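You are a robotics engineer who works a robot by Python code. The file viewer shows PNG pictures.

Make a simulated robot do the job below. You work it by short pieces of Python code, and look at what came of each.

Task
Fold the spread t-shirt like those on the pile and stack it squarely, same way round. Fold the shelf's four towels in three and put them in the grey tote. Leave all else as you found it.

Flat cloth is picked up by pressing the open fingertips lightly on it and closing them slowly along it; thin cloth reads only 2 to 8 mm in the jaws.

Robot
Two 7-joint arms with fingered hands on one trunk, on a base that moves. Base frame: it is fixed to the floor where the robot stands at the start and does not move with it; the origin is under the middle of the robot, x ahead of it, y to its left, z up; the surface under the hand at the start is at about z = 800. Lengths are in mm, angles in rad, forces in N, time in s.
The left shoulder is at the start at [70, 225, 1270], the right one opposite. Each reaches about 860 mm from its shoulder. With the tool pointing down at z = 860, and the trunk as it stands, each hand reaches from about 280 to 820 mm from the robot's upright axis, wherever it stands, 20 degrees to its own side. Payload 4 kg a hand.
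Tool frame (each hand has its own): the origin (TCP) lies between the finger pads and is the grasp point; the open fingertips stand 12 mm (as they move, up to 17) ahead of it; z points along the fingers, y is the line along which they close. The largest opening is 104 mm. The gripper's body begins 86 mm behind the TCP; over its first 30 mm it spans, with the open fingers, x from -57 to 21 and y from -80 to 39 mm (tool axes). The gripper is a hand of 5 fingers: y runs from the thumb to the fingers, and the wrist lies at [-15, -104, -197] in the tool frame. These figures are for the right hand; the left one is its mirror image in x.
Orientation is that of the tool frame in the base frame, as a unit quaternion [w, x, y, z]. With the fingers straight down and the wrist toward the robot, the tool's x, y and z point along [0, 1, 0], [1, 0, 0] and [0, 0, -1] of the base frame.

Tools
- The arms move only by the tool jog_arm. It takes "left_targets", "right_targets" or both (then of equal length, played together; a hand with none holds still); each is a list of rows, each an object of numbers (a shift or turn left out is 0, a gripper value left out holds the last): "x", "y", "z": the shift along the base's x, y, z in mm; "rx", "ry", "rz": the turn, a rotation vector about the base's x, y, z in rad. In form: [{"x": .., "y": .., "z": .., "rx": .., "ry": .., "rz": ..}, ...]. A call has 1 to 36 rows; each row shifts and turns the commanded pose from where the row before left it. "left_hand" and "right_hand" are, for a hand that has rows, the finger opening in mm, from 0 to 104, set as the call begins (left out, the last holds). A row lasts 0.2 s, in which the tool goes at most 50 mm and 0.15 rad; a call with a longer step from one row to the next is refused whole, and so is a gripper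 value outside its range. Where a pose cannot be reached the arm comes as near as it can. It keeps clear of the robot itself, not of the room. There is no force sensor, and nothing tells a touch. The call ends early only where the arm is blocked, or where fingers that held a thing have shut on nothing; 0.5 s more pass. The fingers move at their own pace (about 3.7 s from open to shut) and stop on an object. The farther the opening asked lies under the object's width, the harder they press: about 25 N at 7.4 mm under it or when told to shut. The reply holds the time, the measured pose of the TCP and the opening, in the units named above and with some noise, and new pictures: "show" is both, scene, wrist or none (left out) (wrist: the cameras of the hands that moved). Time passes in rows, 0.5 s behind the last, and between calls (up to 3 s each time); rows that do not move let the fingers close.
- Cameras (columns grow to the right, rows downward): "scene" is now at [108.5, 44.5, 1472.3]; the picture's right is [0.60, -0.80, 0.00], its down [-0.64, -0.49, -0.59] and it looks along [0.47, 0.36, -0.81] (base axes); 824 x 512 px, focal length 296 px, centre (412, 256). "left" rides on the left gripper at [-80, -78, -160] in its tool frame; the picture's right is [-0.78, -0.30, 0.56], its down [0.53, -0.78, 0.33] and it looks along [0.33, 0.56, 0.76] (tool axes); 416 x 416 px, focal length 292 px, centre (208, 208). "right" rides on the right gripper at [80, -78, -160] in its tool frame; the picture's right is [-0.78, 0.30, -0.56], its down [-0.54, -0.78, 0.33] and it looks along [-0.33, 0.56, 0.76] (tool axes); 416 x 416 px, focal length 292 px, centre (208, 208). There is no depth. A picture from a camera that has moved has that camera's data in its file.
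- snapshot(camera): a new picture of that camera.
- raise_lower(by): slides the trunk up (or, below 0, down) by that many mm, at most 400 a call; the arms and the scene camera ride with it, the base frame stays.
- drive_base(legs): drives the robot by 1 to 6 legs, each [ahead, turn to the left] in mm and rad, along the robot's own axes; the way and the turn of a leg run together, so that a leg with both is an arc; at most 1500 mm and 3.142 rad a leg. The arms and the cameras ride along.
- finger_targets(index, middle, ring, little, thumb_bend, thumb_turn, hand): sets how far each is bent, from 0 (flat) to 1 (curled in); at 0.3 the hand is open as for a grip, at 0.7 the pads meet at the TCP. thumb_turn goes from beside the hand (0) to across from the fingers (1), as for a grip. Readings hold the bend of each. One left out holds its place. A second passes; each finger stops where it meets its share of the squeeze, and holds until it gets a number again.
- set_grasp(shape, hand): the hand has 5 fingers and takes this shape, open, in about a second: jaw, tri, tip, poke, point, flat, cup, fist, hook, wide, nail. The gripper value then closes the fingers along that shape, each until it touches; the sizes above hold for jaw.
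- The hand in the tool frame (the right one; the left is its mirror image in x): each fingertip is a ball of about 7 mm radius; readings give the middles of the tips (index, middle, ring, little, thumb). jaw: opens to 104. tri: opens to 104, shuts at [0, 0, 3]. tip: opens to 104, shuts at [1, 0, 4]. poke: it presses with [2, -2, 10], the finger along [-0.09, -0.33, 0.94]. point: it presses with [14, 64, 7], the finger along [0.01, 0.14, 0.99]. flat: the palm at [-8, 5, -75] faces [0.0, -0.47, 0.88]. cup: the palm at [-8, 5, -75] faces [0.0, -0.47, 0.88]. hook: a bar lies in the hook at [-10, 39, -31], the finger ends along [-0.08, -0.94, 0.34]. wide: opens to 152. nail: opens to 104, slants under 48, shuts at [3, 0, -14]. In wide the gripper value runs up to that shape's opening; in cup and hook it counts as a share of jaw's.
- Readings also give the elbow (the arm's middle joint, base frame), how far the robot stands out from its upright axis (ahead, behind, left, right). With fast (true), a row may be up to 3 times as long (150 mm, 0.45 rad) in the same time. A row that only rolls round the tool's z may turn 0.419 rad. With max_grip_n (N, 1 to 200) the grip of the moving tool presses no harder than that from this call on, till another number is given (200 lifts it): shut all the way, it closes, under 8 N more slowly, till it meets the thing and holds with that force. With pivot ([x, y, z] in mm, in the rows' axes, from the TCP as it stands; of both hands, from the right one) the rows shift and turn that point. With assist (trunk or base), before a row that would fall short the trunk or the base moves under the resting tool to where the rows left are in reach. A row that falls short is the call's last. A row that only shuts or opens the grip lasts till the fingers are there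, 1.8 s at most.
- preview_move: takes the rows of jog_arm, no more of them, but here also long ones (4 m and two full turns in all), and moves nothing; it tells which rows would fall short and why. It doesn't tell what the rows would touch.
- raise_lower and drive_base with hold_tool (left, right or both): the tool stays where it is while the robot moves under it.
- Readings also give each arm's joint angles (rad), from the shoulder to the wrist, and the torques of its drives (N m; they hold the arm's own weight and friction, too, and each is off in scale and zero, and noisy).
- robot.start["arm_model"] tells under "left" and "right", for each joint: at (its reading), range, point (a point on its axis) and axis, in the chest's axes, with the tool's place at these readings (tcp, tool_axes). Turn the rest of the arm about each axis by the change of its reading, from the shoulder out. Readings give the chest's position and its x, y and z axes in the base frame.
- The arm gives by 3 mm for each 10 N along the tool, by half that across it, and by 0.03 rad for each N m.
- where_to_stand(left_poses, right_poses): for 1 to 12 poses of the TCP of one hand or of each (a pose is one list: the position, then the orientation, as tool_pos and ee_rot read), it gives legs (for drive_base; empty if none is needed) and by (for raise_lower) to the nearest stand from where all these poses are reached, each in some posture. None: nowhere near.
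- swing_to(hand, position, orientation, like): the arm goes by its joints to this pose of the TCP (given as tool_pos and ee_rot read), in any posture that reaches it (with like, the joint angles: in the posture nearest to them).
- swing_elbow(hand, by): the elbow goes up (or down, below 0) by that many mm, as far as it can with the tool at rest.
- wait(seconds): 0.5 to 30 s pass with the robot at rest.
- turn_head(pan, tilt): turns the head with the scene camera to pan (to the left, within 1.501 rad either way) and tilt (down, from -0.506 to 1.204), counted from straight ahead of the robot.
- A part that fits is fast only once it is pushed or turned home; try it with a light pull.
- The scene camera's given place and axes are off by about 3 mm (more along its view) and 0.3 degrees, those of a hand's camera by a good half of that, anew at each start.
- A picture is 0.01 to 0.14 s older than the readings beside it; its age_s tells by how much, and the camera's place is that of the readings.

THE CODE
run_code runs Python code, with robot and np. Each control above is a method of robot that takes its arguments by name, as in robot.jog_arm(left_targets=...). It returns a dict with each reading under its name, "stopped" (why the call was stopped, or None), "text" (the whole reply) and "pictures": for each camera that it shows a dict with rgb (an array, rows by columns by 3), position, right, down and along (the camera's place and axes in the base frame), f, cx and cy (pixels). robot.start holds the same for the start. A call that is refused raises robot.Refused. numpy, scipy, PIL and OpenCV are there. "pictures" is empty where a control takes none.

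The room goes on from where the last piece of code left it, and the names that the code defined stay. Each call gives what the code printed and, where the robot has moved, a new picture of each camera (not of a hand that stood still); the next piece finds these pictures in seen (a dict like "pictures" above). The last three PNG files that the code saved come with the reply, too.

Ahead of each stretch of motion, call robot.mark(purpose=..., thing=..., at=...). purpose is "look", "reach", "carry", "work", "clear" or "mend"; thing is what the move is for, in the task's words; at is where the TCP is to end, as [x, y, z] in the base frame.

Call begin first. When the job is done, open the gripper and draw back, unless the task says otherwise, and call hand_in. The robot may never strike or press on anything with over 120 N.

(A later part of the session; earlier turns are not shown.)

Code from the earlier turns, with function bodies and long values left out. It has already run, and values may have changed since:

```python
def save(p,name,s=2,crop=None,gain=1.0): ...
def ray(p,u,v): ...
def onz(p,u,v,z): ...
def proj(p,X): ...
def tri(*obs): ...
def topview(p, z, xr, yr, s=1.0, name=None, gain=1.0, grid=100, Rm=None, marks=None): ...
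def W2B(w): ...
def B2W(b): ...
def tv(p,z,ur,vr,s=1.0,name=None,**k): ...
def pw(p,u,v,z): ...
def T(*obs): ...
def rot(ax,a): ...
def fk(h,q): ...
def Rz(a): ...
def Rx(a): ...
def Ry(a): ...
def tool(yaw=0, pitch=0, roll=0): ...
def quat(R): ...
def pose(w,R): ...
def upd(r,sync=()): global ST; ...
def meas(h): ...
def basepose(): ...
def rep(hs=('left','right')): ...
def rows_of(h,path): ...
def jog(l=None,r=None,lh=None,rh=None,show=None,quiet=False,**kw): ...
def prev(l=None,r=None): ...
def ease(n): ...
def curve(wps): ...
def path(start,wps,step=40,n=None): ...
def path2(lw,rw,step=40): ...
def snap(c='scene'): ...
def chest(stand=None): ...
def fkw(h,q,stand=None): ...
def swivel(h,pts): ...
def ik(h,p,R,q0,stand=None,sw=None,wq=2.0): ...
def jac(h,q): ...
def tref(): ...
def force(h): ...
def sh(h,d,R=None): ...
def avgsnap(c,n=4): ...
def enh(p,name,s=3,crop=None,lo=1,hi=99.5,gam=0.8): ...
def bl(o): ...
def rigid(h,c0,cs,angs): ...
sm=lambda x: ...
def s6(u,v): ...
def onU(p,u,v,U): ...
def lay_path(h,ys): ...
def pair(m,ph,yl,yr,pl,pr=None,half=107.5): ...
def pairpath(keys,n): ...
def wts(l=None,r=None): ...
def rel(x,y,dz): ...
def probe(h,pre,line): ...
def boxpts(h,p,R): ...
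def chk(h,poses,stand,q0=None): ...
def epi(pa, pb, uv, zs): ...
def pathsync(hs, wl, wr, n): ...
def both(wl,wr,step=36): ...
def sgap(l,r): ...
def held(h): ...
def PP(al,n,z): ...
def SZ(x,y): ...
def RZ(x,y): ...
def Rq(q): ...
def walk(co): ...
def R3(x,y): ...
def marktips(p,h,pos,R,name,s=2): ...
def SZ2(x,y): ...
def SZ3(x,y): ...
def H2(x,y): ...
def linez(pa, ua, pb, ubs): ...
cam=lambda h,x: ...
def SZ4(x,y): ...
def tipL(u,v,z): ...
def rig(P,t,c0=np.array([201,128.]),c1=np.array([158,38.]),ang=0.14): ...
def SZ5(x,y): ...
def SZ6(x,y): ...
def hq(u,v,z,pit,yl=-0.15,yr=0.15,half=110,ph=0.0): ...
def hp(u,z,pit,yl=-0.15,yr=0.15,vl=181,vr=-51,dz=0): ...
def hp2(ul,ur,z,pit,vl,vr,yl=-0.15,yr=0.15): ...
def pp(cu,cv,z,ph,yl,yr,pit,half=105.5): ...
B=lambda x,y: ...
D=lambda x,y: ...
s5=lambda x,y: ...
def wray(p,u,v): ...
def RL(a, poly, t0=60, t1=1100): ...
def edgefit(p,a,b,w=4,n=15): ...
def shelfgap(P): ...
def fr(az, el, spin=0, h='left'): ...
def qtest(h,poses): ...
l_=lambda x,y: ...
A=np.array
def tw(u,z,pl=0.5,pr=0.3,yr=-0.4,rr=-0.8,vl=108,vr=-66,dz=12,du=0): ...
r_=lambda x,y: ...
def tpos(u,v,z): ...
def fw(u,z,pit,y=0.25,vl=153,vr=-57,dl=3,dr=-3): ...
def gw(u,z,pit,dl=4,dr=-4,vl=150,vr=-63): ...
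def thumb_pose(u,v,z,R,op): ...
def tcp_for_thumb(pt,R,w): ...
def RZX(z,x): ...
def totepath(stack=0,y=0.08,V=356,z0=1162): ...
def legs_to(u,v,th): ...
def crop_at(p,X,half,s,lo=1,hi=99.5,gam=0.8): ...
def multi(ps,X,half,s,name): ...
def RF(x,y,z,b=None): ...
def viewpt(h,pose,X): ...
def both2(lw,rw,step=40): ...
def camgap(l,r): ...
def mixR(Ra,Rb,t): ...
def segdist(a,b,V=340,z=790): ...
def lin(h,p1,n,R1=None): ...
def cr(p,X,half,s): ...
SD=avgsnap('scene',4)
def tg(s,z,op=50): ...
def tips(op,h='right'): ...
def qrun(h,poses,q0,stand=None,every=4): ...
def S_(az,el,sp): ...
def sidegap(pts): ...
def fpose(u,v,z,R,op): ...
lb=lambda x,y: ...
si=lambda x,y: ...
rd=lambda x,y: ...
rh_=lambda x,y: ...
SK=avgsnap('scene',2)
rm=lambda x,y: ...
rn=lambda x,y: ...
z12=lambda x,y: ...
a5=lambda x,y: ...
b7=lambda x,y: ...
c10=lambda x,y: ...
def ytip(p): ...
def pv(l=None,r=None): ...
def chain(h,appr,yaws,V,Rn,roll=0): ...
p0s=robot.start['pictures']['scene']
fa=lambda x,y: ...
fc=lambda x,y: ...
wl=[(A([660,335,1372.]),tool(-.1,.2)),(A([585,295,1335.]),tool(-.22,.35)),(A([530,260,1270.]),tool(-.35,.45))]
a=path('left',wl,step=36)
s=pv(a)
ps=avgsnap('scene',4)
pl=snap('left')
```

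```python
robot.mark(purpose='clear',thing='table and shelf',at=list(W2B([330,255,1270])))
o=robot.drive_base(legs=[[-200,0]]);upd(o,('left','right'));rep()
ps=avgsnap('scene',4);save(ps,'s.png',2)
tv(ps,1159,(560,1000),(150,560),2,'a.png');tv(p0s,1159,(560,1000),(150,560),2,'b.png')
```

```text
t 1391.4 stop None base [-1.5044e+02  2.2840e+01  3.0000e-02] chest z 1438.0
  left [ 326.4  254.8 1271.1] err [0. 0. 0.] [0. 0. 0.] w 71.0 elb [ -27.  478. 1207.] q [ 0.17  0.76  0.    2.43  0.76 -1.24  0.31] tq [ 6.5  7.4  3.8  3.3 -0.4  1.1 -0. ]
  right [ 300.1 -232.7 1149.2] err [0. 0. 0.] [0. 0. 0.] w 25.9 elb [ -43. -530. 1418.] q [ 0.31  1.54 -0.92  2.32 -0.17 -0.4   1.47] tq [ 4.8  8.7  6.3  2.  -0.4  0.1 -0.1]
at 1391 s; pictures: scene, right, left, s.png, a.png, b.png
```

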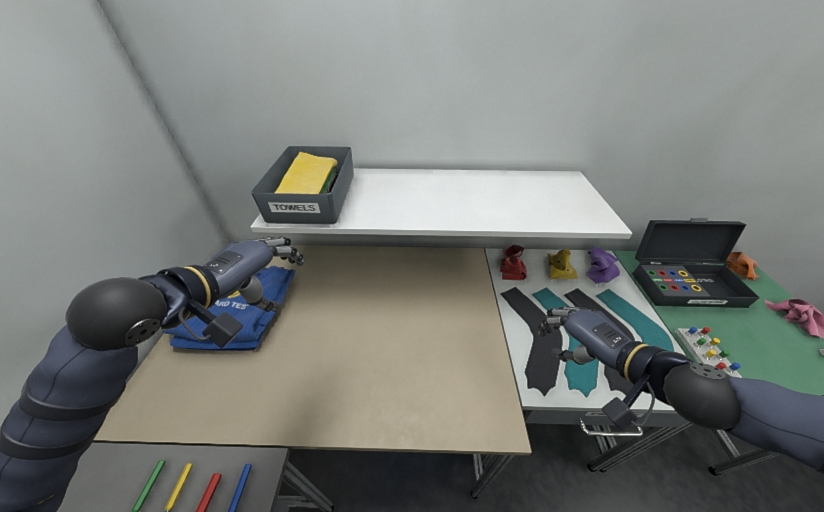

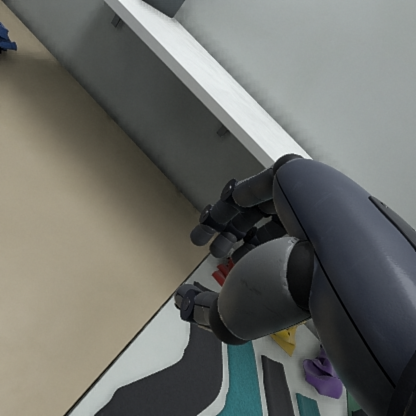

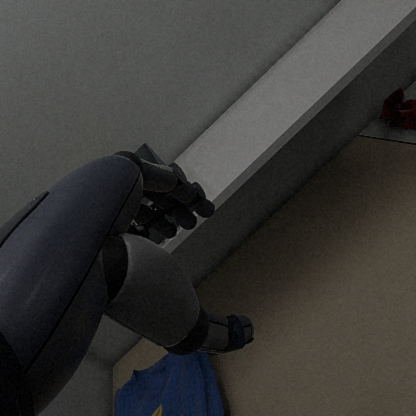

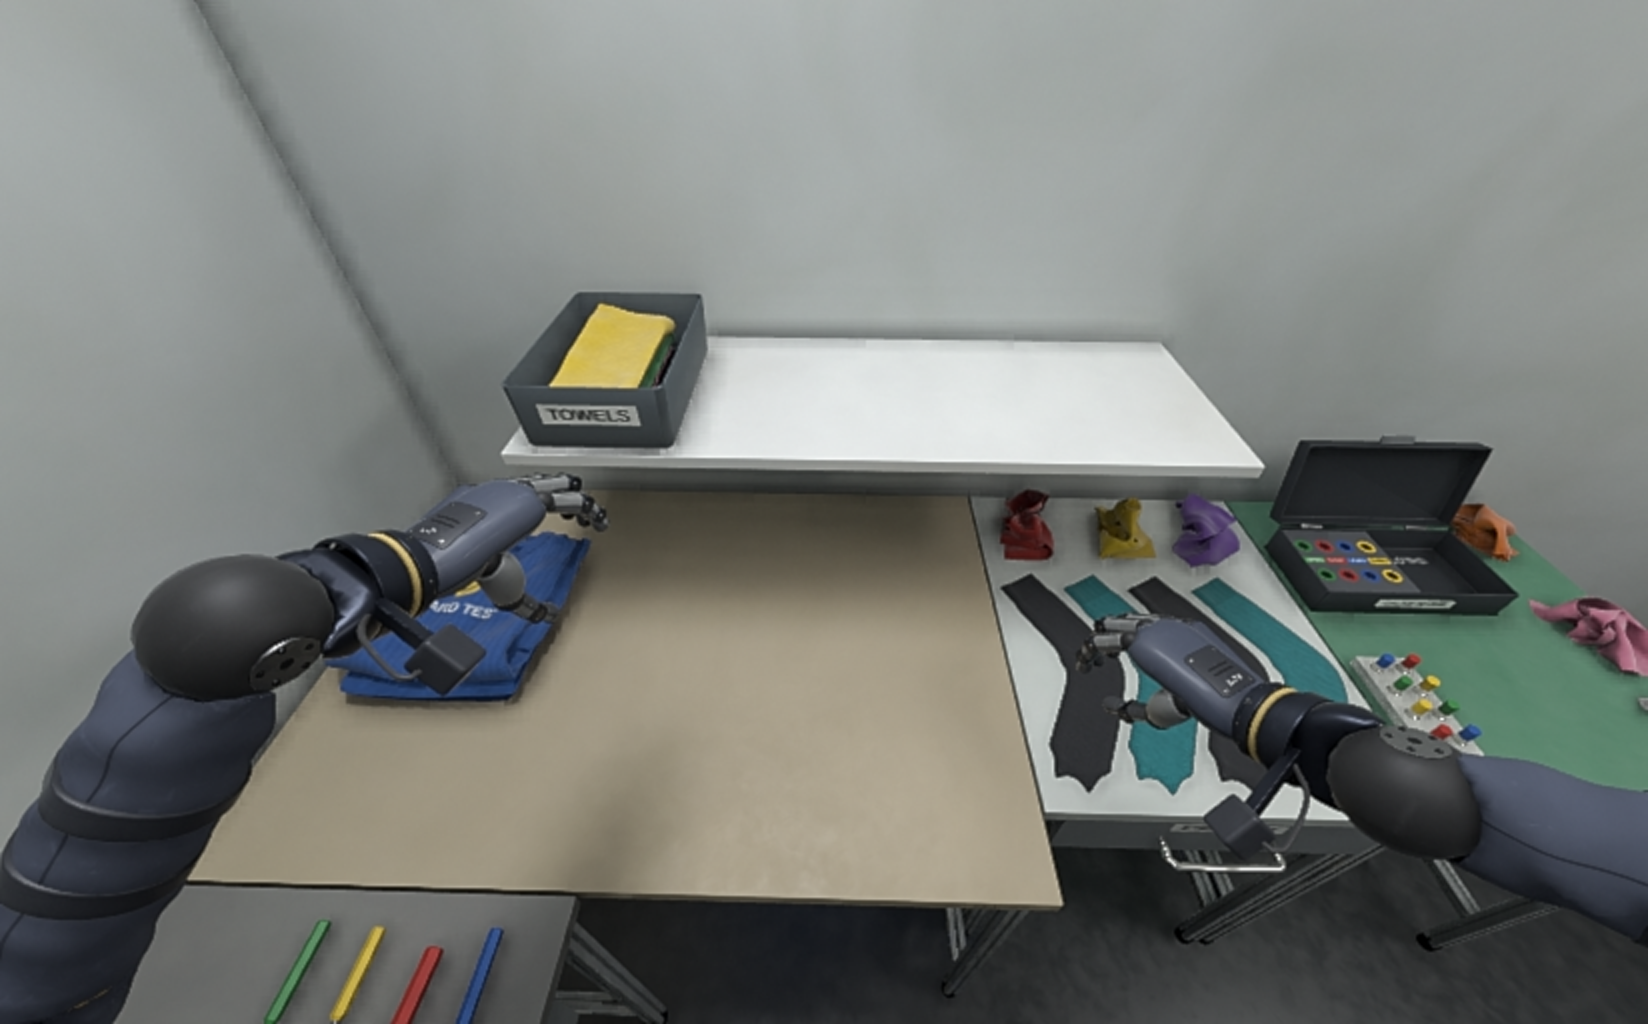

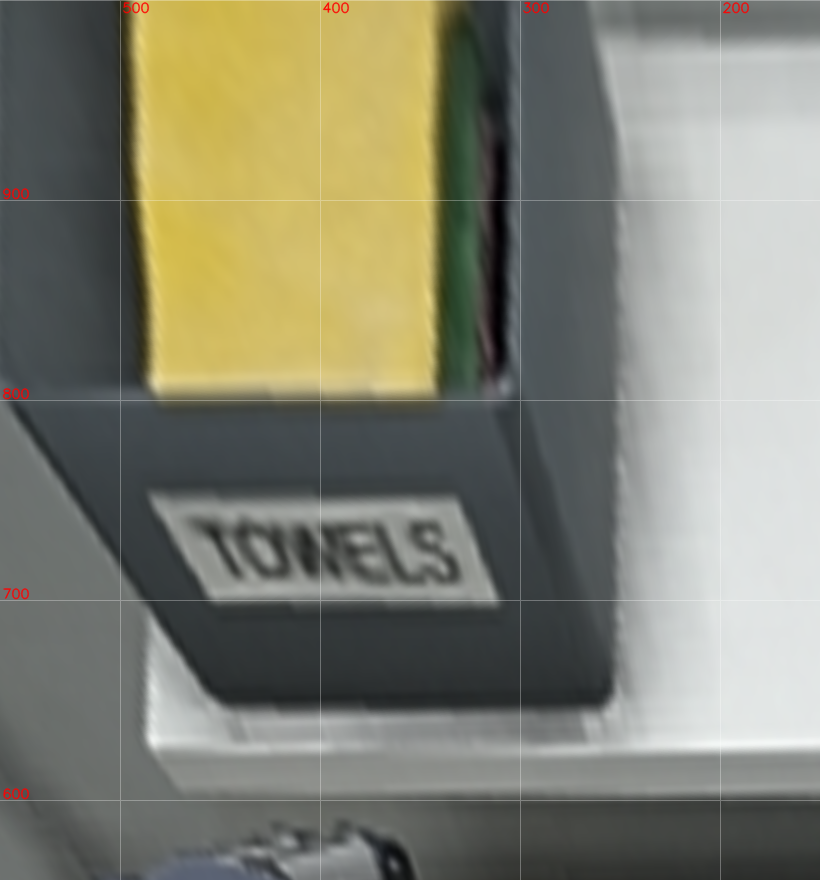

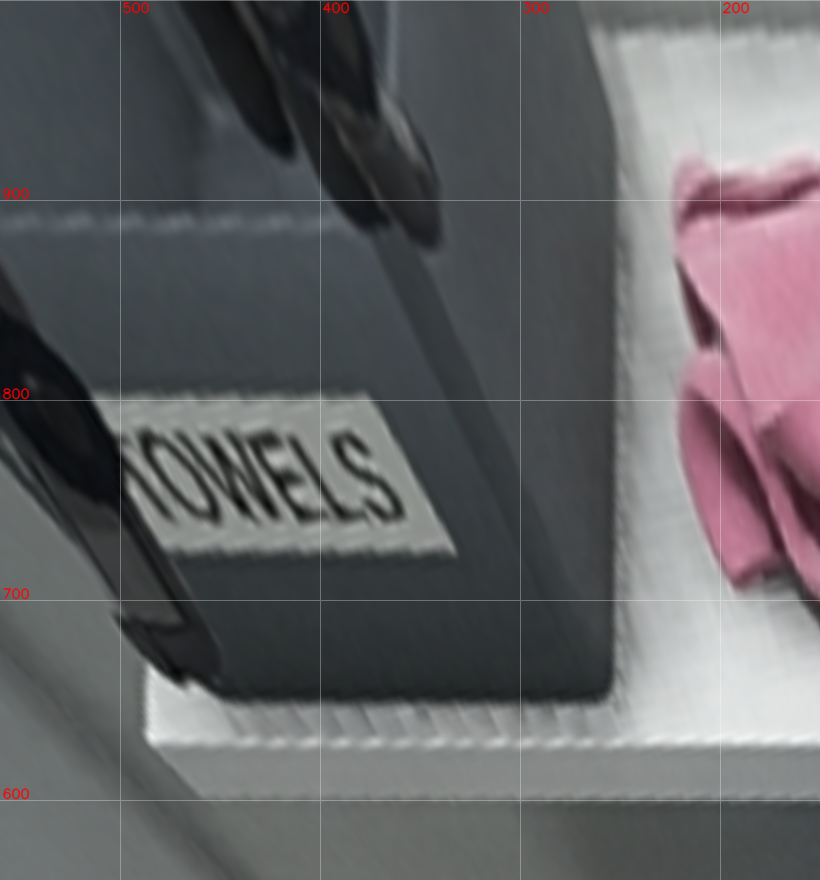

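Request:
hand_in()

```text
Handed in.
```

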